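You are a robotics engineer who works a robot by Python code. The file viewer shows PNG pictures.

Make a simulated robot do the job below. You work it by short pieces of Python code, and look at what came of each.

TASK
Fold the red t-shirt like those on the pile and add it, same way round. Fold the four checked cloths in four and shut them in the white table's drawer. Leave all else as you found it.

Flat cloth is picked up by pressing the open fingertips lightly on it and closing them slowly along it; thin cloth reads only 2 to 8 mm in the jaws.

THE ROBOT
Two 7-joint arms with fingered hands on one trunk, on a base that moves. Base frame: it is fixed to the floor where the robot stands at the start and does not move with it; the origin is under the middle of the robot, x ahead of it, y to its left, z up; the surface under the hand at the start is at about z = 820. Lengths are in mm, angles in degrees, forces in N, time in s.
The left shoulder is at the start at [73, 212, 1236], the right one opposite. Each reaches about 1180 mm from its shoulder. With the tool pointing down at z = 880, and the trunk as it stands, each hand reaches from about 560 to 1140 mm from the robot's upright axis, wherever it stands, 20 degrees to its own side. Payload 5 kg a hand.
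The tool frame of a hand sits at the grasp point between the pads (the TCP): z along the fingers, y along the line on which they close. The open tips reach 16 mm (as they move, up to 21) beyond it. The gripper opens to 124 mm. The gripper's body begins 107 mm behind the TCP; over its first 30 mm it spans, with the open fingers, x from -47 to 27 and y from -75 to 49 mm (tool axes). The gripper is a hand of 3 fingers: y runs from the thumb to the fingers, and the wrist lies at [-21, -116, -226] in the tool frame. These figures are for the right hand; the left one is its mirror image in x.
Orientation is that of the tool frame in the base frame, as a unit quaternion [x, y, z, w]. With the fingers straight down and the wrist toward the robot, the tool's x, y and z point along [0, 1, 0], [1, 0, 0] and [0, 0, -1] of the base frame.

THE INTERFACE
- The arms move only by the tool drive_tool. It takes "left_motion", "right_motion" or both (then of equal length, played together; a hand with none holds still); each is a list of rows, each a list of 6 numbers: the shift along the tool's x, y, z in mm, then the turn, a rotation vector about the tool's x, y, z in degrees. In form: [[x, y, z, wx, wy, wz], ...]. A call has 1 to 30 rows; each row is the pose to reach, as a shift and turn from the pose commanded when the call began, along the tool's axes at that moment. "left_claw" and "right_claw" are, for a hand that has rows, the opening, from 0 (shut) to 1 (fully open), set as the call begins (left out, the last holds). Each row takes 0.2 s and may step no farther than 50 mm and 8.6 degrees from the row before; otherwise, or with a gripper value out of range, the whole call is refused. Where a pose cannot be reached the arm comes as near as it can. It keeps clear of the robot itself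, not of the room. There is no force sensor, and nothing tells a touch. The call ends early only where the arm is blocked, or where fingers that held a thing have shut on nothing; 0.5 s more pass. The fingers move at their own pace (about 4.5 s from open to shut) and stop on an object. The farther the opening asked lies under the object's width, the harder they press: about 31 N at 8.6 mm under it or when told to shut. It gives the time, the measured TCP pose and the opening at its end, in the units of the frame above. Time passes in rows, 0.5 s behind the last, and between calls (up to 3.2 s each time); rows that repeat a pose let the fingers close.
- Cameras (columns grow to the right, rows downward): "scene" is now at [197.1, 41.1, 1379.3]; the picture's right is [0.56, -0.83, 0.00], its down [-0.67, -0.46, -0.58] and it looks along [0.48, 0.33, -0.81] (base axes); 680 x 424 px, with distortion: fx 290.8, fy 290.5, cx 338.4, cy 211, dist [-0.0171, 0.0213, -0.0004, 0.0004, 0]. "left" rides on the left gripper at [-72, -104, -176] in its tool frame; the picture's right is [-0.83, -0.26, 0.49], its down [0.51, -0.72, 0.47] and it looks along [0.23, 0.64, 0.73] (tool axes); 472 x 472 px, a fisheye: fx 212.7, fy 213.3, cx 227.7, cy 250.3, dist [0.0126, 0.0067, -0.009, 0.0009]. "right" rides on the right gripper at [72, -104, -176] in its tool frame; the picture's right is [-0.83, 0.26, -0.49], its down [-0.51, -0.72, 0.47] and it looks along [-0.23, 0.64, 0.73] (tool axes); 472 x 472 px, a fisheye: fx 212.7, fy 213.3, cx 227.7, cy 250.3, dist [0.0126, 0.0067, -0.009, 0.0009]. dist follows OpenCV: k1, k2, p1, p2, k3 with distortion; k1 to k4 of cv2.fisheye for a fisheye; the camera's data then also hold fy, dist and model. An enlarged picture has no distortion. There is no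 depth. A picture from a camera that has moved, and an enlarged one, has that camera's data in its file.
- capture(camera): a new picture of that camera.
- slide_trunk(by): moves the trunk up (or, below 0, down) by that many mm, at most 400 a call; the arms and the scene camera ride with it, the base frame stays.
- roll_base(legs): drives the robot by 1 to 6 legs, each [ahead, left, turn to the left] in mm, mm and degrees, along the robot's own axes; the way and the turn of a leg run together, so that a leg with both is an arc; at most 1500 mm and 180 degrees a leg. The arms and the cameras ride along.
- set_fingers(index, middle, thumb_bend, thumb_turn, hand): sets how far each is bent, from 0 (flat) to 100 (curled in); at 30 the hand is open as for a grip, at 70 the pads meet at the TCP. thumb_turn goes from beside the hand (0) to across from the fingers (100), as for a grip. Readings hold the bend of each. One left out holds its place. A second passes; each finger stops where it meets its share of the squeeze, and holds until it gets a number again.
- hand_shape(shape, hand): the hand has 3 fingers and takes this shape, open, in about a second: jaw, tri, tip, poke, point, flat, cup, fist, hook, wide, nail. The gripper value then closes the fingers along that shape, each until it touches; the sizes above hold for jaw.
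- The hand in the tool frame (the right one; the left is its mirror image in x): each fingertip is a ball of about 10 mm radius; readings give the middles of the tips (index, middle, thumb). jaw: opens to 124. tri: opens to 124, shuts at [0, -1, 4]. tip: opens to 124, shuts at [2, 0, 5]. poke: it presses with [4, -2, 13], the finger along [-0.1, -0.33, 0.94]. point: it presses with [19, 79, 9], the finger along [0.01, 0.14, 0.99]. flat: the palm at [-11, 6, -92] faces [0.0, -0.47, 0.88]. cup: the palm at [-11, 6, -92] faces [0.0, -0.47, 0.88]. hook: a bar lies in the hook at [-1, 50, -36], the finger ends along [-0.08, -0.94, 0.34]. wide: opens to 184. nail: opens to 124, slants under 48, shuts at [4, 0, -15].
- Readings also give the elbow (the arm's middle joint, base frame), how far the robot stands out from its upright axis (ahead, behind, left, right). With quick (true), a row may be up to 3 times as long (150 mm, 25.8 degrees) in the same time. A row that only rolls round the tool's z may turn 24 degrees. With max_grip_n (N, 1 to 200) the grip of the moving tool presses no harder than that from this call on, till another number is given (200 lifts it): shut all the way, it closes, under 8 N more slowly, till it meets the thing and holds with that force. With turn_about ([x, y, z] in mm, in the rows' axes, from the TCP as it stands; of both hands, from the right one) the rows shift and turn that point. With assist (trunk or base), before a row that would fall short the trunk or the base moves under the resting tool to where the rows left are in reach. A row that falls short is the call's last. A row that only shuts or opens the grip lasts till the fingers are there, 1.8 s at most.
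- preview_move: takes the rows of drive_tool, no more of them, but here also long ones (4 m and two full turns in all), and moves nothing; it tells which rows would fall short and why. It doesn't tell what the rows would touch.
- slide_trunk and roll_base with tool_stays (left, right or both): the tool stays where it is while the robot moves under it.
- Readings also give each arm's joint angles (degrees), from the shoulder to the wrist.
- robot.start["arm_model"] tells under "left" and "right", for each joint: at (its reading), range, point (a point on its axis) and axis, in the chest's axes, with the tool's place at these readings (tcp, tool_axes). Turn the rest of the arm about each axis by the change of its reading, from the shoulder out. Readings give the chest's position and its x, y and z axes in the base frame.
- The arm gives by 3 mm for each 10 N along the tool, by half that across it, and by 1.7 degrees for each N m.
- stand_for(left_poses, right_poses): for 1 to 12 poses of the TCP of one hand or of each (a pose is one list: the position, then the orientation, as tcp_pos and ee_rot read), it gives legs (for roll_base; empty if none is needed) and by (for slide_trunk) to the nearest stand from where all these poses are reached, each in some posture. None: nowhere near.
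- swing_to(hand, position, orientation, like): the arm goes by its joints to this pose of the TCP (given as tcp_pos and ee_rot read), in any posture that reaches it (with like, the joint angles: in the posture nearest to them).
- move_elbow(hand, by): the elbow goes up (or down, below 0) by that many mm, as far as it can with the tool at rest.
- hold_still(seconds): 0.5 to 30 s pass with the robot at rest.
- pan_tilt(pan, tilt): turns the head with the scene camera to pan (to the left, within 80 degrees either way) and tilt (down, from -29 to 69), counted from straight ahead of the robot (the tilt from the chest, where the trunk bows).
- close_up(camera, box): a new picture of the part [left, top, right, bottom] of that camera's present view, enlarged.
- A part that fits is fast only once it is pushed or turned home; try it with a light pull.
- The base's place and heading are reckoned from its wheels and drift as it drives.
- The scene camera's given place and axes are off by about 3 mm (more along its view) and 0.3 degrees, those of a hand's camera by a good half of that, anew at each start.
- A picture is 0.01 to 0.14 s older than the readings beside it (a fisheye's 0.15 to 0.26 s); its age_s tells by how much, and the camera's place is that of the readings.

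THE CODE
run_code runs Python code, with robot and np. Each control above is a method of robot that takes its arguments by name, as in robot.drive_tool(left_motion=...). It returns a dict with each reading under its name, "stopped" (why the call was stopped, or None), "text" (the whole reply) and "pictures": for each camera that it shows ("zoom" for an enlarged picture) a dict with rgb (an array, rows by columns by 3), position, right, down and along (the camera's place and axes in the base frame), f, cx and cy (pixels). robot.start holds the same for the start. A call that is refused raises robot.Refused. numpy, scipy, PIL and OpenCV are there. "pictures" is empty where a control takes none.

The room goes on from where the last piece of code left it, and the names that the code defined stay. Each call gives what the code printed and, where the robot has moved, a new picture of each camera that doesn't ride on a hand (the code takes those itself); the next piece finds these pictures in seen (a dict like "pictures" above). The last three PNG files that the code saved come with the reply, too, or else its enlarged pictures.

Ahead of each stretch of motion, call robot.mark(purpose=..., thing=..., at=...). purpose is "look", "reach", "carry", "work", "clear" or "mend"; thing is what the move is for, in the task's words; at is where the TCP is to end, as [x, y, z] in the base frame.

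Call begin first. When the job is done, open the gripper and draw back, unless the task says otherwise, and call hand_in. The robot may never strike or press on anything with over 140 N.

Request:
begin()

```text
The code runs in /workdir/runs/start0.
time_s: 0.0
left_tcp_pos: [394.4, 456.2, 889.2]
left_ee_rot: [0.707, 0.707, 0.002, 0.0]
left_finger_gap: 123.5
left_shape: jaw
left_bend: [30.0, 30.0, 30.0, 97.0]
left_fingertips: [[-9.4, 70.8, 3.7], [16.1, 71.5, 5.6], [0.2, -71.4, 2.3]]
left_joint angles: [-12.0, 40.4, 43.8, 143.7, 52.9, -77.7, 12.3]
left_elbow: [-128.8, 540.9, 949.9]
right_tcp_pos: [767.6, 29.4, 866.8]
right_ee_rot: [0.706, 0.708, 0.003, 0.0]
right_finger_gap: 123.9
right_shape: jaw
right_bend: [30.0, 30.0, 30.0, 97.0]
right_fingertips: [[8.7, 71.4, 3.8], [-15.6, 71.6, 4.6], [0.4, -72.6, 2.7]]
right_joint angles: [62.8, 7.3, -35.2, 102.1, 5.1, -96.2, 36.1]
right_elbow: [373.0, -251.9, 864.1]
trunk travel left (down, up): [-430.0, 133.0]
robot x, y, heading: [0.0, -1.3, 0.1]
stands out: [860.0, 260.0, 630.0, 330.0]
chest position: [54.9, -0.1, 1245.0]
chest axes: [[0.8874, 0.0, -0.4611], [0.0, 1.0, 0.0], [0.4611, 0.0, 0.8874]]
head pan, tilt: [34.3, 54.2]
at 0 s; pictures: scene
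```

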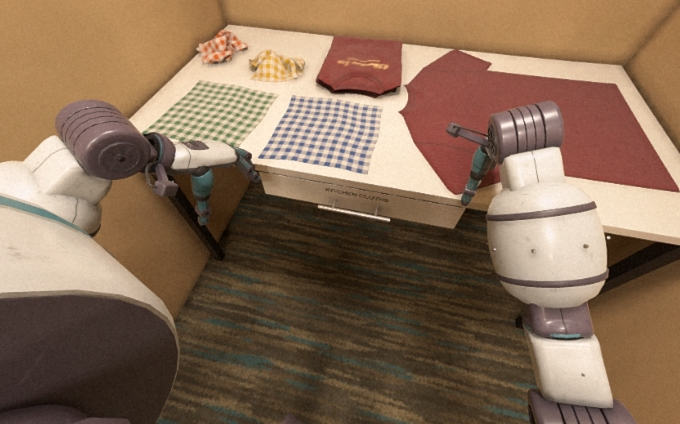

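```python
import numpy as np, json
from PIL import Image
print(robot.start.keys())
for k,v in robot.start.items():
    if k not in ('pictures','text'): print(k, v)
p=robot.start['pictures']['scene']
print({k:v for k,v in p.items() if k!='rgb'})
r=robot.close_up(camera='scene', box=[140,10,420,185])
z=r['pictures']['zoom']; print({k:v for k,v in z.items() if k!='rgb'}, z['rgb'].shape)
Image.fromarray(z['rgb']).save('a.png')
r=robot.close_up(camera='scene', box=[380,20,680,250])
Image.fromarray(r['pictures']['zoom']['rgb']).save('b.png')
r=robot.close_up(camera='scene', box=[300,25,420,105])
Image.fromarray(r['pictures']['zoom']['rgb']).save('c.png')
```

```text
dict_keys(['stopped', 'text', 'time_s', 'left_tcp_pos', 'left_ee_rot', 'left_finger_gap', 'left_shape', 'left_bend', 'left_fingertips', 'left_joint angles', 'left_elbow', 'right_tcp_pos', 'right_ee_rot', 'right_finger_gap', 'right_shape', 'right_bend', 'right_fingertips', 'right_joint angles', 'right_elbow', 'trunk travel left (down, up)', 'robot x, y, heading', 'stands out', 'chest position', 'chest axes', 'head pan, tilt', 'pictures', 'arm_model'])
stopped None
time_s 0.0
left_tcp_pos [394.4, 456.2, 889.2]
left_ee_rot [0.707, 0.707, 0.002, 0.0]
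left_finger_gap 123.5
left_shape jaw
left_bend [30.0, 30.0, 30.0, 97.0]
left_fingertips [[-9.4, 70.8, 3.7], [16.1, 71.5, 5.6], [0.2, -71.4, 2.3]]
left_joint angles [-12.0, 40.4, 43.8, 143.7, 52.9, -77.7, 12.3]
left_elbow [-128.8, 540.9, 949.9]
right_tcp_pos [767.6, 29.4, 866.8]
right_ee_rot [0.706, 0.708, 0.003, 0.0]
right_finger_gap 123.9
right_shape jaw
right_bend [30.0, 30.0, 30.0, 97.0]
right_fingertips [[8.7, 71.4, 3.8], [-15.6, 71.6, 4.6], [0.4, -72.6, 2.7]]
right_joint angles [62.8, 7.3, -35.2, 102.1, 5.1, -96.2, 36.1]
right_elbow [373.0, -251.9, 864.1]
trunk travel left (down, up) [-430.0, 133.0]
robot x, y, heading [0.0, -1.3, 0.1]
stands out [860.0, 260.0, 630.0, 330.0]
chest position [54.9, -0.1, 1245.0]
chest axes [[0.8874, 0.0, -0.4611], [0.0, 1.0, 0.0], [0.4611, 0.0, 0.8874]]
head pan, tilt [34.3, 54.2]
arm_model {'left': {'at': [-12.0, 40.39, 43.76, 143.69, 52.92, -77.72, 12.3], 'range': [[-66.0, 170.0], [-23.0, 147.0], [-147.0, 147.0], [2.0, 144.0], [-164.0, 164.0], [-115.0, 115.0], [-172.0, 172.0]], 'point': [[20.0, 127.9, 0.0], [20.0, 211.7, 0.0], [-2.7, 304.7, -106.9], [-27.1, 540.6, -346.1], [77.6, 539.9, -244.6], [258.2, 476.8, -13.1], [307.9, 477.0, -36.7]], 'axis': [[0.0, -1.0, 0.0], [0.9781, 0.0, -0.208], [0.1584, -0.6479, 0.745], [0.5792, -0.5501, -0.6016], [-0.6011, 0.2102, -0.771], [-0.0901, -0.9765, -0.196], [-0.9037, -0.0026, 0.4281]], 'slides': [False, False, False, False, False, False, False], 'tcp': [465.4, 456.2, -159.2], 'tool_axes': [[-0.0012, 1.0, 0.0036], [0.8858, -0.0007, 0.4641], [0.4641, 0.0037, -0.8858]]}, 'right': {'at': [62.8, 7.28, -35.21, 102.12, 5.12, -96.18, 36.1], 'range': [[-66.0, 170.0], [-23.0, 147.0], [-147.0, 147.0], [2.0, 144.0], [-164.0, 164.0], [-115.0, 115.0], [-172.0, 172.0]], 'point': [[20.0, -128.0, 0.0], [20.0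, -211.7, 0.0], [146.6, -229.9, -65.1], [457.8, -251.8, -192.0], [526.5, -169.2, -93.4], [599.6, 6.7, 138.7], [649.3, 7.0, 115.2]], 'axis': [[0.0, -1.0, 0.0], [-0.457, 0.0, -0.8894], [0.8823, -0.1267, -0.4534], [0.1715, -0.8105, 0.5601], [0.2433, 0.5858, 0.7731], [0.256, -0.8076, 0.5313], [0.9039, 0.0052, -0.4277]], 'slides': [False, False, False, False, False, False, False], 'tcp': [806.7, 29.4, -7.2], 'tool_axes': [[-0.005, 1.0, 0.0016], [0.8856, 0.0037, 0.4645], [0.4645, 0.0037, -0.8856]]}}
{'position': array([ 197.1,   41.1, 1379.3]), 'right': array([ 0.5633, -0.8263,  0.    ]), 'down': array([-0.6703, -0.457 , -0.5847]), 'along': array([ 0.4831,  0.3293, -0.8113]), 'f': 290.8, 'cx': 338.4, 'cy': 211.0, 'fy': 290.5, 'dist': array([-0.0171,  0.0213, -0.0004,  0.0004,  0.    ]), 'model': 'radial', 'age_s': 0.108}
{'position': array([ 197.1,   41.1, 1379.3]), 'right': array([ 0.5633, -0.8263,  0.    ]), 'down': array([-0.6703, -0.457 , -0.5847]), 'along': array([ 0.4831,  0.3293, -0.8113]), 'f': 700.9, 'cx': 481.4, 'cy': 486.1, 'age_s': 0.108} (423, 680, 3)
at 0 s; pictures: a.png, b.png, c.png
```

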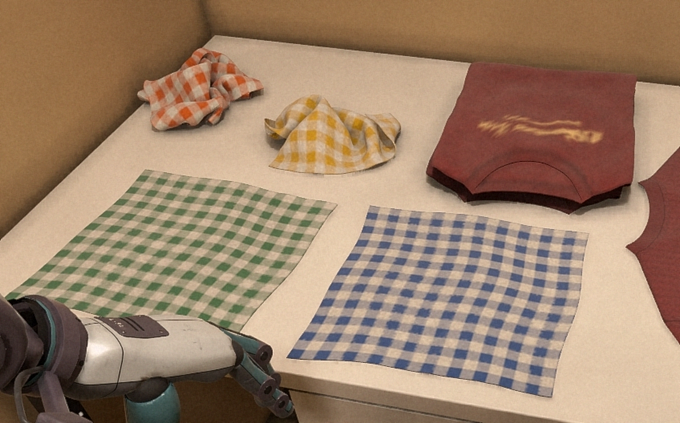

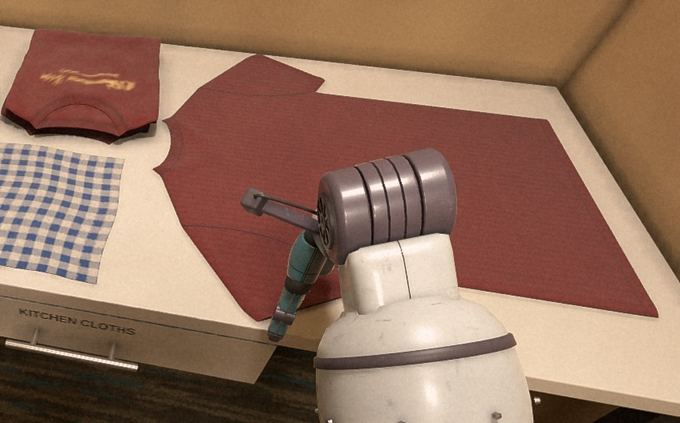

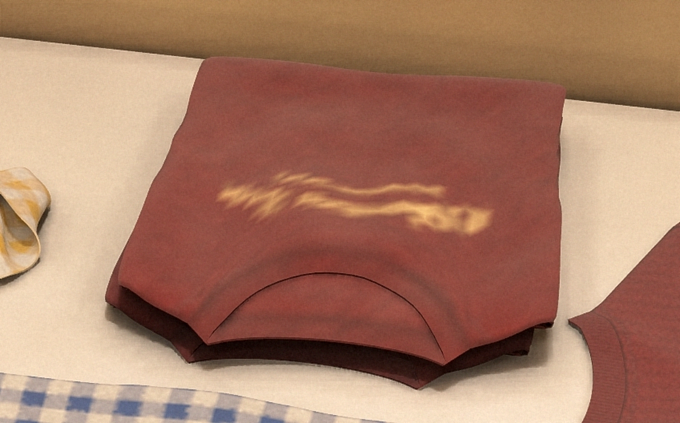

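```python
import cv2
from scipy.spatial.transform import Rotation as Rot
def proj(p, P):
    P=np.asarray(P,float); sh=P.shape[:-1]; Q=P.reshape(-1,3)-p['position']
    x=Q@p['right']; y=Q@p['down']; z=Q@p['along']
    fx=p['f']; fy=p.get('fy',fx); m=p.get('model',None); d=p.get('dist',None)
    if m is not None and 'fish' in m:
        r=np.hypot(x,y); th=np.arctan2(r,z); t2=th*th
        td=th*(1+d[0]*t2+d[1]*t2**2+d[2]*t2**3+d[3]*t2**4)
        s=td/np.maximum(r,1e-9); u=fx*x*s+p['cx']; v=fy*y*s+p['cy']
        bad=th>1.5
    else:
        bad=z<1; z=np.maximum(z,1); a=x/z; b=y/z
        if d is not None:
            r2=a*a+b*b; k=1+d[0]*r2+d[1]*r2**2+d[4]*r2**3
            a2=a*k+2*d[2]*a*b+d[3]*(r2+2*a*a); b2=b*k+d[2]*(r2+2*b*b)+2*d[3]*a*b; a,b=a2,b2
        u=fx*a+p['cx']; v=fy*b+p['cy']
    u=np.where(bad,-1e4,u); v=np.where(bad,-1e4,v)
    return np.stack([u,v],-1).reshape(sh+(2,))
def ray(p,u,v):
    fx=p['f']; fy=p.get('fy',fx); m=p.get('model',None); d=p.get('dist',None)
    K=np.array([[fx,0,p['cx']],[0,fy,p['cy']],[0,0,1.]])
    pt=np.array([[[u,v]]],float)
    if m is not None and 'fish' in m:
        a=(u-p['cx'])/fx; b=(v-p['cy'])/fy; td=np.hypot(a,b); th=td
        for i in range(20):
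            t2=th*th; th=td/(1+d[0]*t2+d[1]*t2**2+d[2]*t2**3+d[3]*t2**4)
        s=np.sin(th)/max(td,1e-9); c=np.array([a*s,b*s,np.cos(th)])
    else:
        if d is not None: a,b=cv2.undistortPoints(pt,K,np.array(d))[0,0]
        else: a=(u-p['cx'])/fx; b=(v-p['cy'])/fy
        c=np.array([a,b,1.])
    w=c[0]*p['right']+c[1]*p['down']+c[2]*p['along']
    return w/np.linalg.norm(w)
def hit(p,u,v,z=820):
    w=ray(p,u,v); t=(z-p['position'][2])/w[2]; return p['position']+t*w
def tri(obs):
    A=np.zeros((3,3)); b=np.zeros(3)
    for p,u,v in obs:
        w=ray(p,u,v); M=np.eye(3)-np.outer(w,w); A+=M; b+=M@p['position']
    X=np.linalg.solve(A,b)
    return X,[float(np.linalg.norm(np.cross(X-p['position'],ray(p,u,v)))) for p,u,v in obs]
s0=robot.start['pictures']['scene']
for n,(u,v) in dict(backL=(228,24),backR=(623,65),frontA=(257,168),frontB=(660,237),frontC=(460,203),leftE=(131,118),rightE=(679,178)).items():
    print(n,hit(s0,u,v).round(0))
```

```text
backL [1100. 1251.  820.]
backR [1659. -220.  820.]
frontA [525. 526. 820.]
frontB [ 870. -357.  820.]
frontC [716.  38. 820.]
leftE [462. 998. 820.]
rightE [1101. -387.  820.]
at 0 s; pictures: none, as the robot has not moved
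```

```python
TH=np.radians(21.0)
def setT(th,O):
    global TH,EA,EB,ORG
    TH=th; EA=np.array([np.cos(th),np.sin(th),0]); EB=np.array([-np.sin(th),np.cos(th),0]); ORG=np.array([O[0],O[1],0.])
setT(np.radians(21.0),[0,0])
def W(a,b,z=820):
    return ORG+a*EA+b*EB+np.array([0,0,z])
def T(P):
    P=np.asarray(P,float)-ORG; return np.array([P@EA,P@EB,P[2]])
def ortho(ps,a0,a1,b0,b1,z=820,s=1.0,grid=50,name=None):
    if isinstance(ps,dict): ps=[ps]
    A=np.arange(a1,a0,-1/s); B=np.arange(b1,b0,-1/s)
    AA,BB=np.meshgrid(A,B,indexing='ij')
    P=ORG+AA[...,None]*EA+BB[...,None]*EB+np.array([0,0,z])
    out=np.zeros(AA.shape+(3,),np.uint8)
    for p in ps:
        uv=proj(p,P).astype(np.float32); h,w=p['rgb'].shape[:2]
        im=cv2.remap(p['rgb'],uv[...,0],uv[...,1],cv2.INTER_CUBIC)
        ok=(uv[...,0]>=1)&(uv[...,0]<w-2)&(uv[...,1]>=1)&(uv[...,1]<h-2)
        out[ok]=im[ok]
    raw=out.copy()
    if grid:
        ov=out.copy()
        for a in range(int(np.ceil(a0/grid)*grid),int(a1)+1,grid):
            y=int(round((a1-a)*s)); cv2.line(ov,(0,y),(out.shape[1],y),(0,255,255),1)
        for b in range(int(np.ceil(b0/grid)*grid),int(b1)+1,grid):
            x=int(round((b1-b)*s)); cv2.line(ov,(x,0),(x,out.shape[0]),(0,255,255),1)
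        out=cv2.addWeighted(out,0.75,ov,0.25,0)
        for a in range(int(np.ceil(a0/grid)*grid),int(a1)+1,grid):
            y=int(round((a1-a)*s)); cv2.putText(out,str(a),(2,y-2),0,0.4,(255,255,255),1,cv2.LINE_AA)
        for b in range(int(np.ceil(b0/grid)*grid),int(b1)+1,grid):
            x=int(round((b1-b)*s)); cv2.putText(out,str(b),(x+2,out.shape[0]-4),0,0.4,(255,255,255),1,cv2.LINE_AA)
    if name: Image.fromarray(out).save(name)
    return raw
def zoom(box,cam='scene'):
    return robot.close_up(camera=cam,box=[int(x) for x in box])['pictures']['zoom']
def tiles(a0,a1,b0,b1,z=820,cam='scene',n=(2,2),base=None):
    p=base or robot.capture(camera=cam)['pictures'][cam]
    h,w=p['rgb'].shape[:2]
    out=[p]
    As=np.linspace(a0,a1,n[0]+1); Bs=np.linspace(b0,b1,n[1]+1)
    for i in range(n[0]):
        for j in range(n[1]):
            uv=proj(p,np.array([W(a,b,z) for a in As[i:i+2] for b in Bs[j:j+2]]))
            l,t=np.clip(uv.min(0)-4,0,[w,h]); r_,b_=np.clip(uv.max(0)+4,0,[w,h])
            if r_-l<20 or b_-t<20: continue
            out.append(zoom([l,t,r_,b_],cam))
    return out
ps0=tiles(650,1500,-850,850,n=(2,4))
ortho(ps0,600,1550,-900,900,s=0.9,grid=100,name='a.png');
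```

```text
at 0 s; pictures: a.png
```

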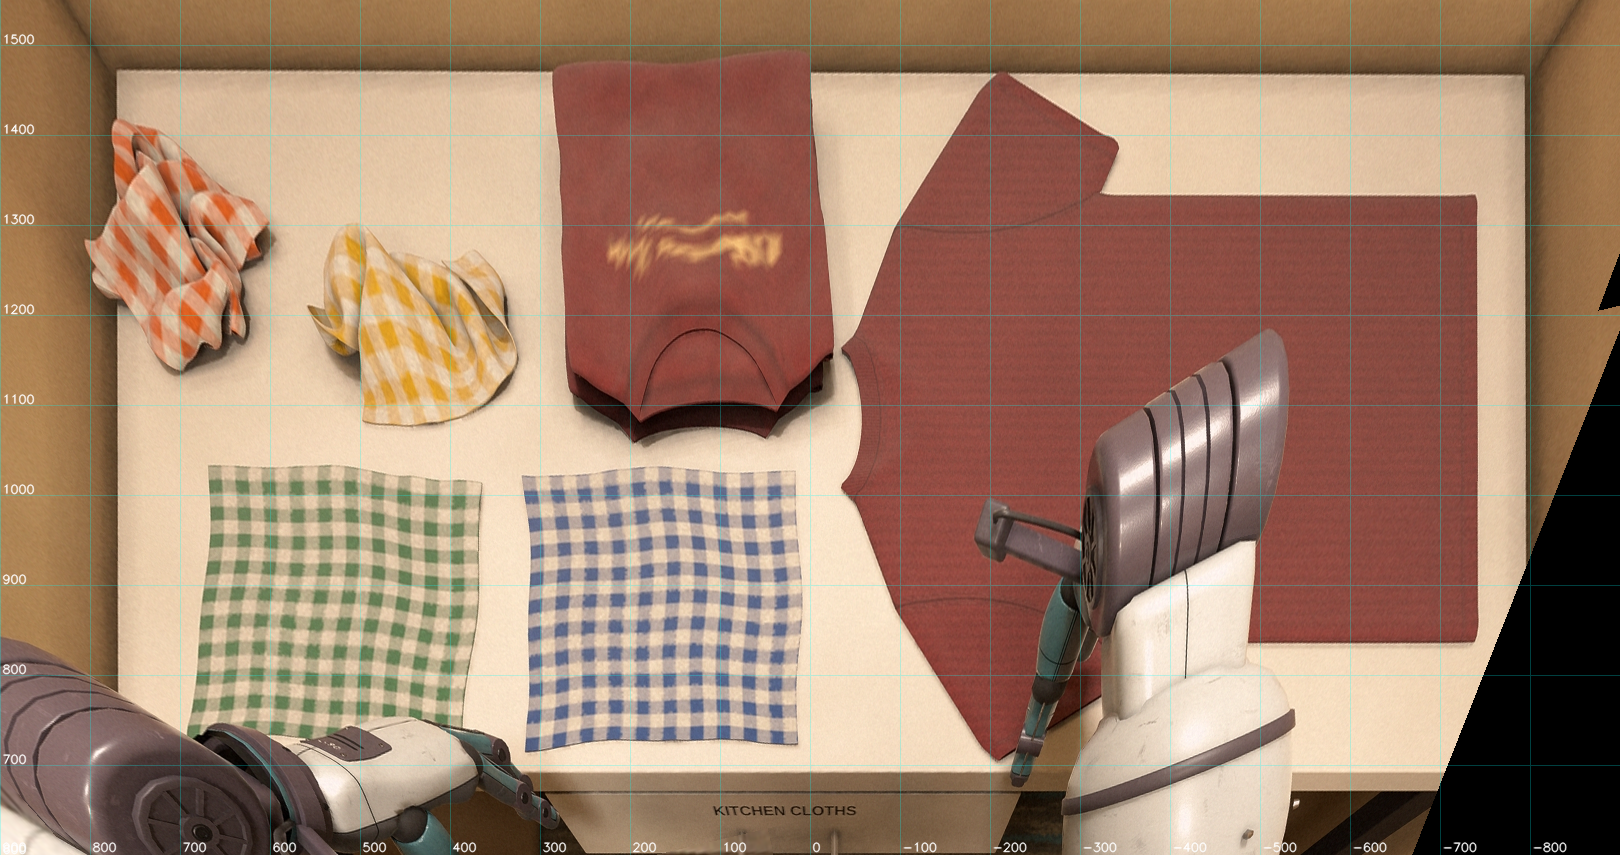

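```python
import time,os
print([m for m in dir(robot) if not m.startswith('_')])
r=robot.preview_move(right_motion=[[0,100,-50,0,0,0],[0,300,-50,0,0,0],[0,600,-50,0,0,0]])
print({k:v for k,v in r.items() if k!='pictures'})
pl=robot.capture(camera='left')['pictures']['left']; pr=robot.capture(camera='right')['pictures']['right']
print({k:v for k,v in pl.items() if k!='rgb'})
Image.fromarray(np.hstack([pl['rgb'],pr['rgb']])).resize((1888,944),Image.LANCZOS).save('a.png')
z=zoom([230,150,480,260]); Image.fromarray(z['rgb']).save('b.png'); zdr0=z
```

```text
['Refused', 'start']
{'stopped': None, 'text': 'right hand would fall short: row 3 (row 3: the arm is stretched; short by 287.0 mm and 0.0 degrees; no clear posture reaches the last pose from here; it does with the base 450.0 mm ahead and 0.0 to the left; with assist the robot looks for a place from which the rows are in reach)\nright fingertips at the last pose, as now bent (base frame): [[1438.0, 41.0, 915.0], [1439.0, 16.0, 914.0], [1295.0, 31.0, 917.0]]', 'right hand would fall short': 'row 3 (row 3: the arm is stretched; short by 287.0 mm and 0.0 degrees; no clear posture reaches the last pose from here; it does with the base 450.0 mm ahead and 0.0 to the left; with assist the robot looks for a place from which the rows are in reach)', 'right fingertips at the last pose, as now bent (base frame)': [[1438.0, 41.0, 915.0], [1439.0, 16.0, 914.0], [1295.0, 31.0, 917.0]]}
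{'position': array([ 289.9,  383.7, 1064. ]), 'right': array([-0.2602, -0.8277, -0.4972]), 'down': array([-0.7194,  0.5096, -0.4719]), 'along': array([ 0.644 ,  0.2349, -0.7281]), 'f': 212.7, 'cx': 227.7, 'cy': 250.3, 'fy': 213.3, 'dist': array([ 0.0126,  0.0067, -0.009 ,  0.0009]), 'model': 'fisheye', 'age_s': 0.165}
at 0 s; pictures: scene, a.png, b.png
```

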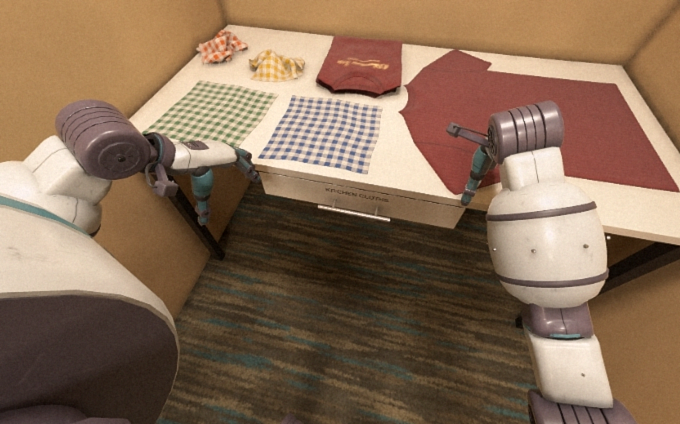

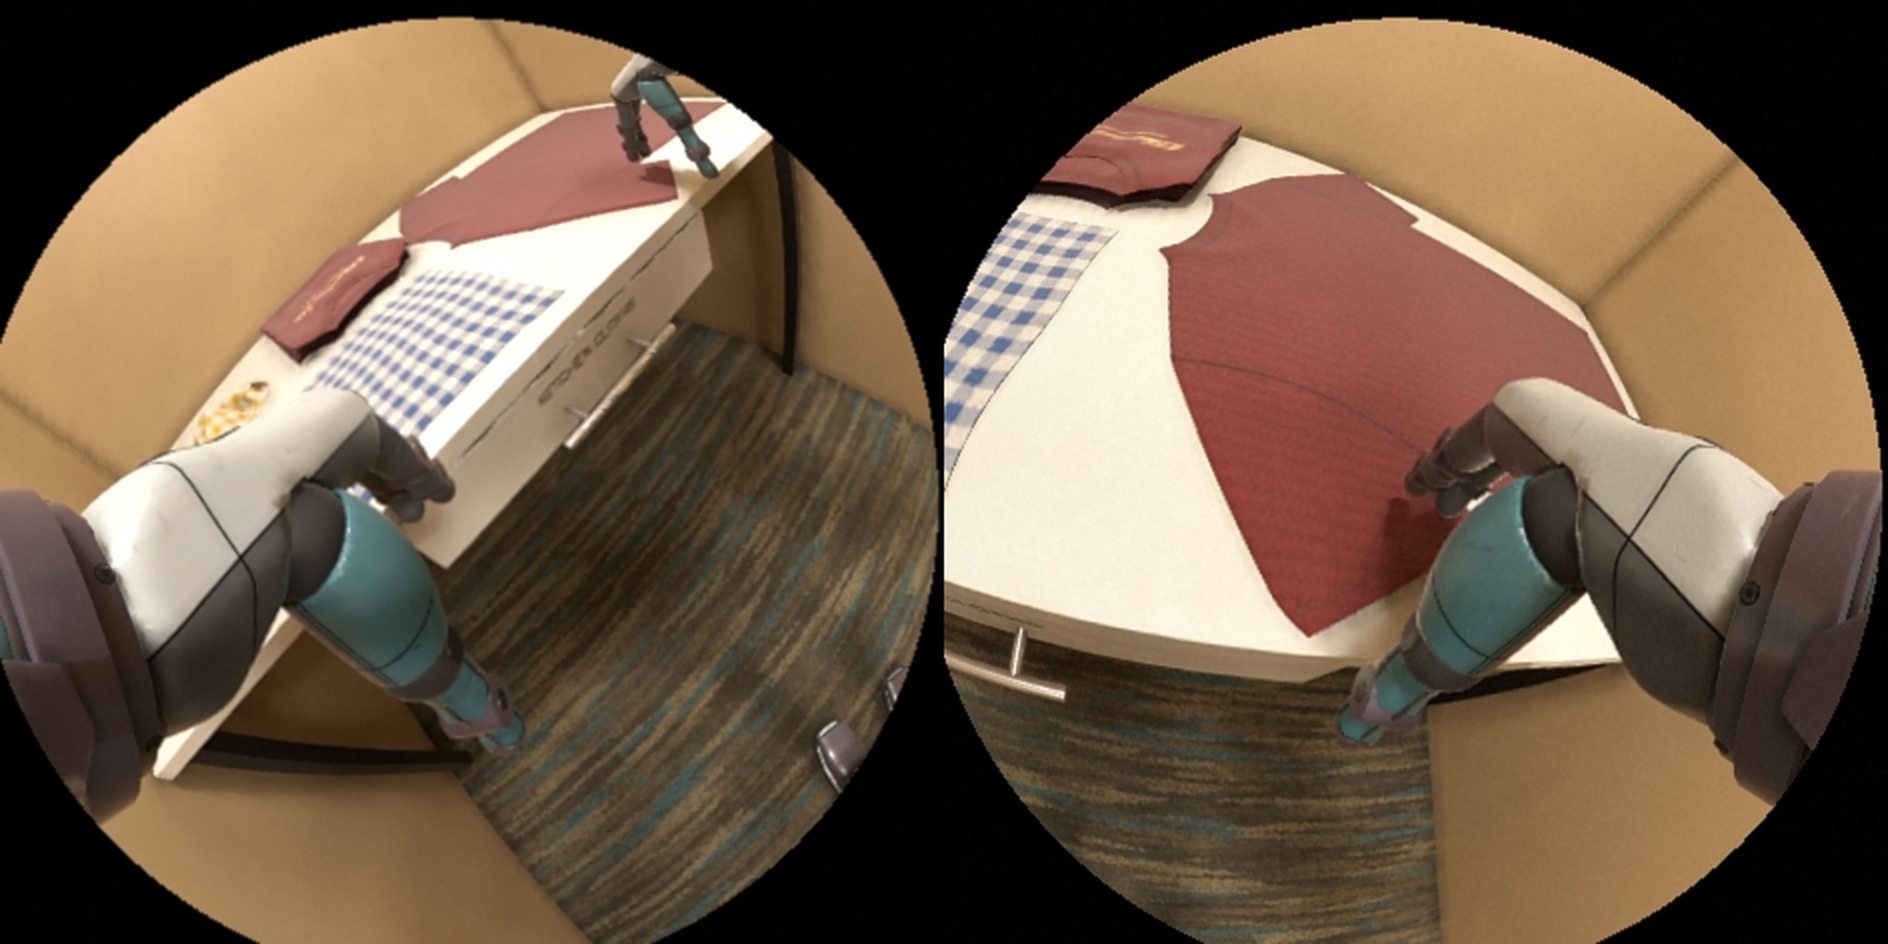

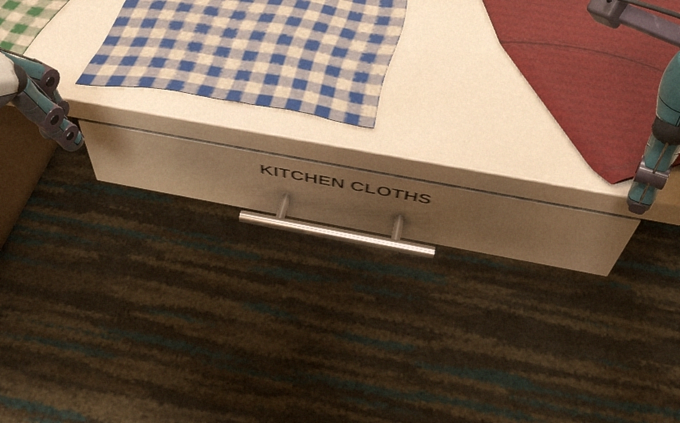

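```python
pr_t=tiles(680,1480,-400,320,cam='right',n=(2,2),base=pr)
pl_t=tiles(680,1480,-400,400,cam='left',n=(2,2),base=pl)
A=ortho(pr_t,600,1550,-400,400,s=0.9,grid=100,name='a.png')
B=ortho(pl_t,600,1550,-400,400,s=0.9,grid=100,name='b.png')
Image.fromarray(np.hstack([np.array(Image.open('a.png')),np.array(Image.open('b.png'))])).save('a.png'); os.remove('b.png')
print('cams',T(s0['position']),T(pr['position']),T(pl['position']))
# handle
print('handle right end',(lambda X:(T(X[0]),X[1]))(tri([(zdr0,434,251),(pr,(1064-944)/2,692/2),(pl,673/2,326/2)])))
print('handle left end',(lambda X:(T(X[0]),X[1]))(tri([(zdr0,240,215),(pl,570/2,445/2)])))
print('drawer BL',(lambda X:(T(X[0]),X[1]))(tri([(zdr0,97,180),(pl,446/2,567/2)])))
print('drawer BR',(lambda X:(T(X[0]),X[1]))(tri([(zdr0,608,276),(pl,712/2,268/2),(pr,(1305-944)/2,681/2)])))
for n,(p,u,v) in dict(wl1=(s0,215,265),wl2=(s0,180,325),wr1=(s0,525,330),wr2=(pr,(1428-944)/2,710/2),wr3=(pr,(1440-944)/2,935/2),wl3=(pl,465/2,785/2),wl4=(pl,585/2,935/2),legL=(s0,221,259),legR=(s0,518,327),base1=(pl,818/2,735/2)).items():
    print(n,T(hit(p,u,v,0)).round())
```

```text
cams [ 198.73762479  -32.26416733 1379.3       ] [ 653.97454768 -143.60146582 1043.2       ] [ 408.15074788  254.32394107 1064.        ]
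handle right end (array([662.16762212, -67.76208636, 725.59082628]), [1.7038383826482457, 1.9500294191088332, 2.1531302395241645])
handle left end (array([653.53133521, 132.34498455, 735.69310353]), [0.46844847138348883, 0.4684484713835059])
drawer BL (array([688.06639912, 307.88529483, 703.93950278]), [2.0688746428743383, 2.0688746428742895])
drawer BR (array([ 702.05571802, -251.95312533,  685.62061495]), [3.805541585645056, 0.8325360219386461, 3.275887503376474])
wl1 [684. 738.   0.]
wl2 [374. 753.   0.]
wr1 [ 713. -778.    0.]
wr2 [ 723. -827.    0.]
wr3 [  34. -820.    0.]
wl3 [686. 775.   0.]
wl4 [165. 782.   0.]
legL [723. 723.   0.]
legR [ 720. -749.    0.]
base1 [145.  85.   0.]
at 0 s; pictures: a.png
```

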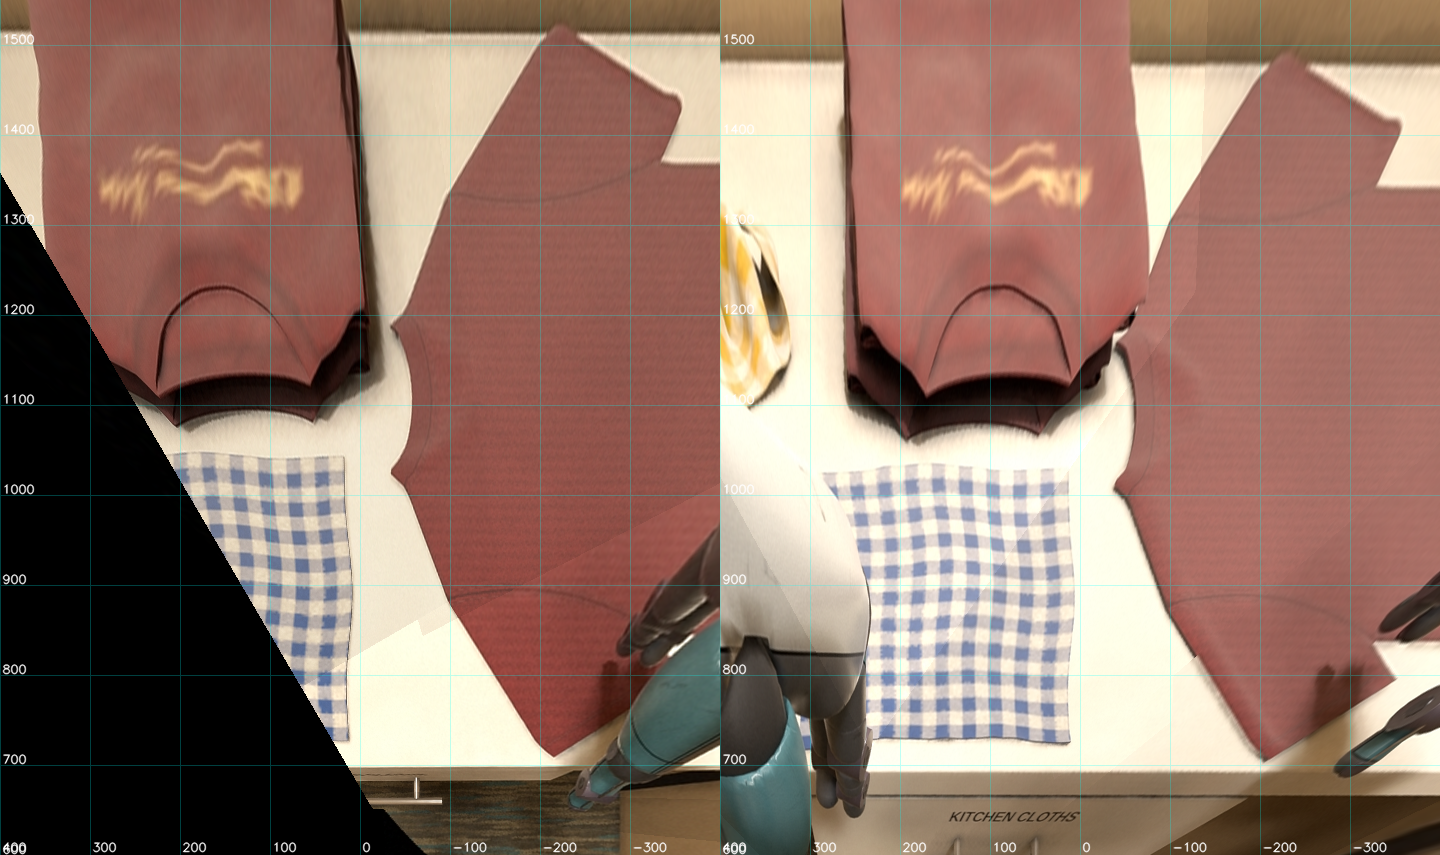

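```python
z1=zoom([30,50,150,120],'right'); z2=zoom([130,250,250,330],'right'); z3=zoom([120,110,220,190],'left'); z4=zoom([395,45,505,115],'scene')
def sheet(ims,name,cols=2,W_=800):
    ims=[Image.fromarray(i['rgb'] if isinstance(i,dict) else i) for i in ims]
    ims=[i.resize((W_,int(i.size[1]*W_/i.size[0])),Image.LANCZOS) for i in ims]
    rows=[ims[i:i+cols] for i in range(0,len(ims),cols)]
    H=[max(i.size[1] for i in r) for r in rows]
    S=Image.new('RGB',(W_*cols,sum(H))); y=0
    for r,h in zip(rows,H):
        for j,i in enumerate(r): S.paste(i,(j*W_,y))
        y+=h
    S.save(name)
sheet([z1,z2,z3,z4],'a.png')
```

```text
at 0 s; pictures: a.png
```

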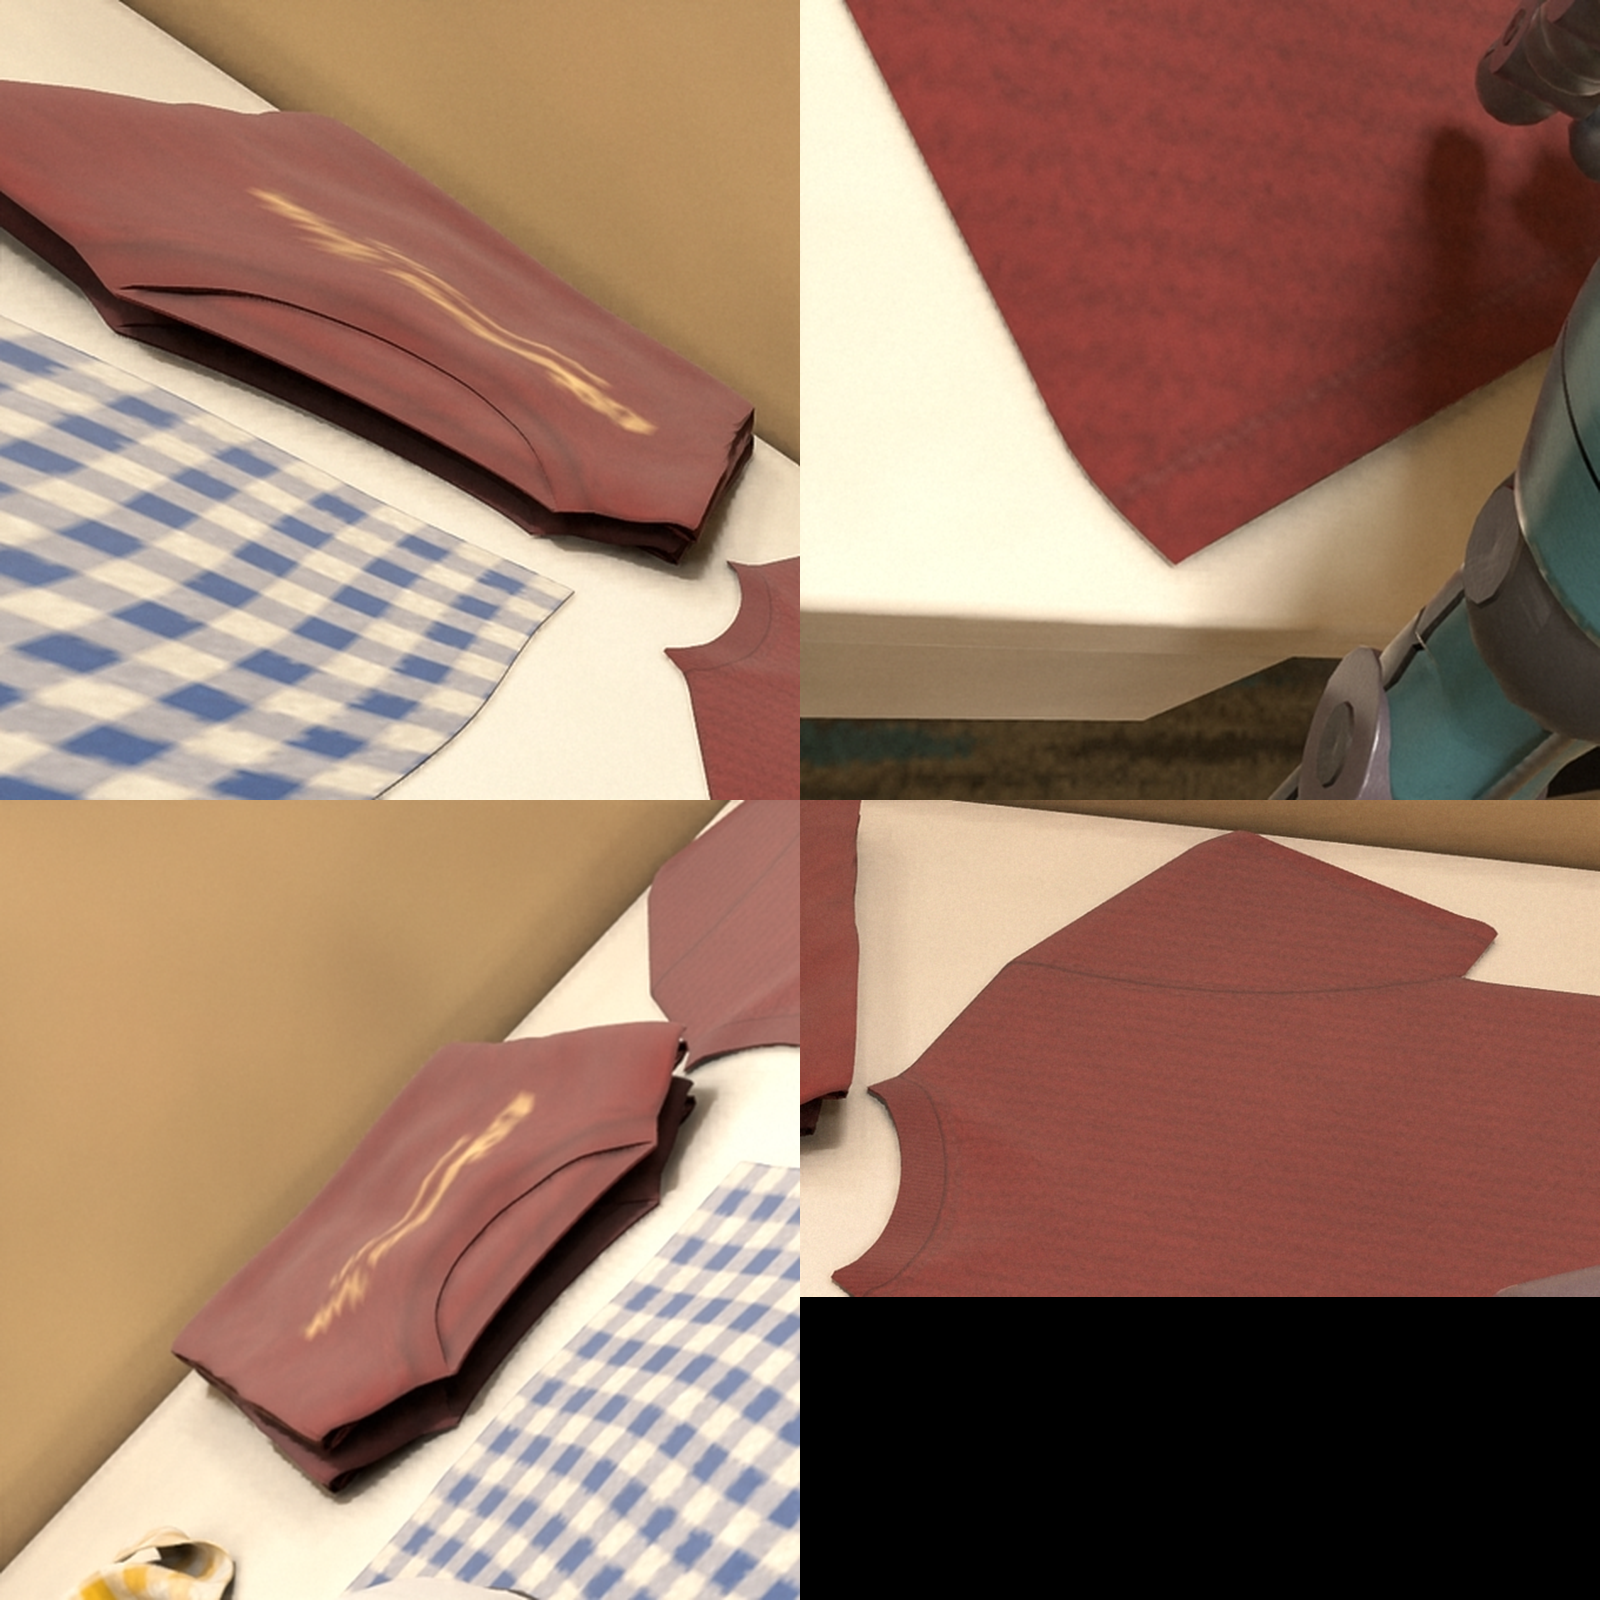

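```python
def sc(z,u,v,W_=800):
    k=z['rgb'].shape[1]/W_; return (z,(u+.5)*k-.5,(v+.5)*k-.5)
z5=zoom([300,25,420,105])
for n,o in dict(
 shR=[sc(z1,697,530),sc(z3,685,227),(z5,553,320)],
 nkR=[sc(z1,557,512),sc(z3,657,342),(z5,446,365)],
 nkL=[sc(z1,120,290),sc(z3,447,575),(z5,208,344)],
 shL=[sc(z3,323,643),(z5,119,281)],
 fL=[sc(z1,325,113),sc(z3,173,552),(z5,205,58)],
 fR=[sc(z1,752,408),sc(z3,440,245),(z5,565,86)],
 nk2R=[sc(z1,537,534),sc(z3,660,402),(z5,419,389)],
 nk2L=[sc(z1,118,330),sc(z3,457,625),(z5,191,362)],
 shirtN1=[sc(z1,728,562),(z5,569,320)]).items():
    X,e=tri(o); print(n,T(X).round(),np.round(e,1))
AM=robot.start['arm_model']
def fk(side,q,chest_pos=None,chest_axes=None,allp=False):
    m=AM[side]; R=np.eye(3); t=np.zeros(3); pts=[]; axs=[]
    for i in range(7):
        p=np.array(m['point'][i]); ax=np.array(m['axis'][i]); ax=ax/np.linalg.norm(ax)
        pts.append(R@p+t); axs.append(R@ax)
        th=np.radians(q[i]-m['at'][i]); K=np.array([[0,-ax[2],ax[1]],[ax[2],0,-ax[0]],[-ax[1],ax[0],0]])
        Ri=np.eye(3)+np.sin(th)*K+(1-np.cos(th))*K@K
        t=R@(p-Ri@p)+t; R=R@Ri
    tcp=R@np.array(m['tcp'])+t; Rt=R@np.array(m['tool_axes']).T
    pts=np.array(pts); axs=np.array(axs)
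    if chest_pos is not None:
        C=np.array(chest_axes).T; cp=np.array(chest_pos)
        tcp=C@tcp+cp; Rt=C@Rt; pts=pts@C.T+cp; axs=axs@C.T
    return (tcp,Rt,pts,axs) if allp else (tcp,Rt)
S=robot.start
for sd in ('left','right'):
    tcp,Rt,pts,axs=fk(sd,S[sd+'_joint angles'],S['chest position'],S['chest axes'],True)
    print(sd,tcp.round(),pts.round(), 'in tool', ((pts-tcp)@Rt).round()[4:], (axs@Rt).round(2)[6])
```

```text
shR [1110.  -28.  854.] [6.5 2.1 4.8]
nkR [1064.   32.  843.] [5.5 1.9 3.9]
nkL [1057.  181.  842.] [6.3 1.3 5. ]
shL [1083.  245.  853.] [1.7 1.7]
fL [1383.  263.  861.] [6.6 4.8 1.8]
fR [ 1.406e+03 -1.000e+00  8.610e+02] [4.7 1.5 3.9]
nk2R [1068.   46.  822.] [6.4 2.4 4.5]
nk2L [1062.  194.  823.] [5.8 2.5 3.4]
shirtN1 [1156.  -38.  829.] [4.8 4.8]
left [395. 456. 889.] [[  73.  128. 1236.]
 [  73.  212. 1236.]
 [   3.  305. 1151.]
 [-129.  541.  950.]
 [  11.  540.  992.]
 [ 278.  477. 1115.]
 [ 311.  477. 1071.]] in tool [[  84. -383. -104.]
 [  21. -116. -226.]
 [  21.  -83. -182.]] [ 0.  -0.6 -0.8]
right [768.  29. 866.] [[  73. -128. 1236.]
 [  73. -212. 1236.]
 [ 155. -230. 1120.]
 [ 373. -252.  864.]
 [ 479. -170.  919.]
 [ 651.    6. 1091.]
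 [ 684.    7. 1048.]] in tool [[-197. -289.  -54.]
 [ -21. -116. -226.]
 [ -21.  -83. -182.]] [-0.   0.6  0.8]
at 0 s; pictures: 031_zoom.png
```

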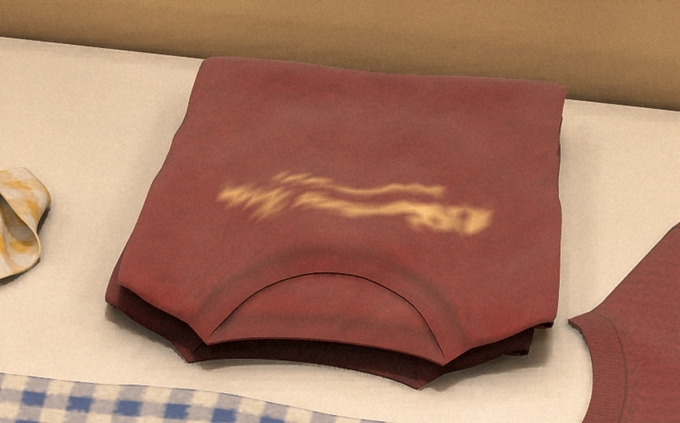

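```python
ST={}; CMD={}
def upd(r,reset=False):
    for k,v in r.items():
        if k not in('pictures','text'): ST[k]=v
    if reset:
        for s in('left','right'): CMD[s]=(np.array(ST[s+'_tcp_pos'],float),Rot.from_quat(ST[s+'_ee_rot']))
    return r
def show(r=None):
    if r is not None and r.get('stopped'): print('STOPPED:',r['stopped'],'|',r['text'][:600])
    for s in('left','right'):
        p=np.array(ST[s+'_tcp_pos']); R=Rot.from_quat(ST[s+'_ee_rot'])
        print(s,'tcp',T(p).round(1),'err',(T(p)-T(CMD[s][0])).round(1),'rot err',np.degrees((CMD[s][1].inv()*R).as_rotvec()).round(1),'gap',ST[s+'_finger_gap'],'elb',T(ST[s+'_elbow']).round(),'q',ST[s+'_joint angles'])
        print('    tips',ST[s+'_fingertips'],'bend',ST[s+'_bend'])
    x,y,h=ST['robot x, y, heading']
    print('t',ST['time_s'],'base',T([x,y,0])[:2].round(),round(h-np.degrees(TH),1),'out',ST['stands out'],'chest',T(ST['chest position']).round(),'trunk',ST['trunk travel left (down, up)'],'head',ST['head pan, tilt'])
upd(robot.start,True)
robot.mark(purpose='reach',thing='red t-shirt',at=[float(x) for x in W(1420,-230,840)])
t0=time.time()
r=upd(robot.slide_trunk(by=125),True); show(r); print(ST['chest axes'], time.time()-t0)
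```

```text
left tcp [ 532.4  284.8 1013.8] err [0. 0. 0.] rot err [0. 0. 0.] gap 123.5 elb [  85.  562. 1065.] q [-19.8, 43.4, 33.9, 137.8, 49.0, -79.5, 13.9]
    tips [[-9.4, 70.8, 3.7], [15.9, 72.3, 5.3], [0.2, -71.4, 2.3]] bend [30.0, 30.0, 30.0, 97.0]
right tcp [ 727.3 -247.3  991.3] err [0. 0. 0.] rot err [0. 0. 0.] gap 123.9 elb [ 226. -289. 1002.] q [44.3, -0.9, -26.3, 91.6, -1.4, -90.2, 26.0]
    tips [[8.7, 71.4, 3.8], [-15.6, 71.6, 4.6], [0.4, -72.6, 2.7]] bend [30.0, 30.0, 30.0, 97.0]
t 2.1 base [-0. -1.] -20.9 out [860.0, 260.0, 640.0, 280.0] chest [  -8.    3. 1375.] trunk [-555.0, 8.0] head [34.3, 54.2]
[[0.9883, -0.0001, -0.1525], [0.0, 1.0, -0.0001], [0.1525, 0.0001, 0.9883]] 1.4716458320617676
at 2 s; pictures: scene
```

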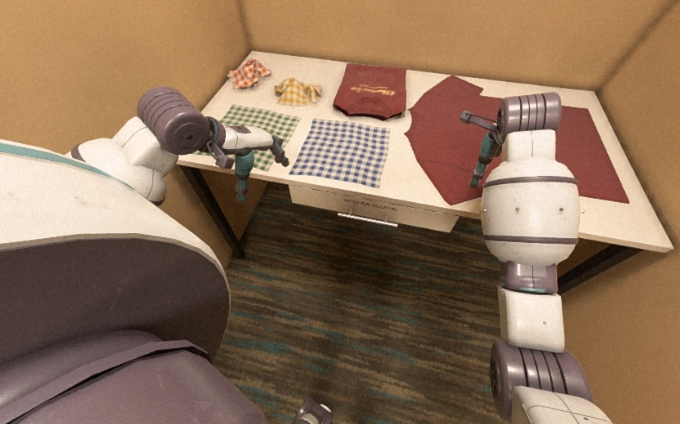

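```python
s1=seen['scene']; print({k:v for k,v in s1.items() if k!='rgb'})
for z in (100,200,300): print(z,hit(s1,312,400,z).round())
pl=robot.capture(camera='left')['pictures']['left']; pr=robot.capture(camera='right')['pictures']['right']
Image.fromarray(np.hstack([pl['rgb'],pr['rgb']])).resize((1888,944),Image.LANCZOS).save('a.png')
def ori(yaw=0,pitch=0,roll=0):
    # yaw: tool y's heading from table +a (left positive); pitch>0: fingers point toward tool +y (wrist goes back); roll about tool y
    R0=Rot.from_matrix(np.array([[0,1,0],[1,0,0],[0,0,-1.]]).T)
    return Rot.from_euler('z',TH+np.radians(yaw))*R0*Rot.from_euler('y',roll,degrees=True)*Rot.from_euler('x',-pitch,degrees=True)
print(ori(0,30).apply([0,0,1])@EA)
def pose(a,b,z,yaw=0,pitch=0,roll=0): return (W(a,b,z),ori(yaw,pitch,roll))
def pl7(P): return [float(x) for x in P[0]]+[float(x) for x in P[1].as_quat()]
r=robot.stand_for(left_poses=[pl7(pose(1420,-220,838)),pl7(pose(1030,-220,838,0,40))],right_poses=[pl7(pose(1310,-715,838,-20)),pl7(pose(1130,-715,838,-20,40))])
print(r['text'])
```

```text
{'position': array([  99.8,   41.3, 1530.8]), 'right': array([ 5.632e-01, -8.263e-01, -1.000e-04]), 'down': array([-0.6706, -0.4571, -0.5843]), 'along': array([ 0.4827,  0.3291, -0.8116]), 'f': 290.8, 'cx': 338.4, 'cy': 211.0, 'fy': 290.5, 'dist': array([-0.0171,  0.0213, -0.0004,  0.0004,  0.    ]), 'model': 'radial', 'age_s': 0.108}
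100 [ 92. 168. 100.]
200 [ 92. 159. 200.]
300 [ 93. 151. 300.]
0.49999999999999994
legs: [[600.0, 0.0, 0.0]]
by: -100.0
at 2 s; pictures: scene, a.png
```

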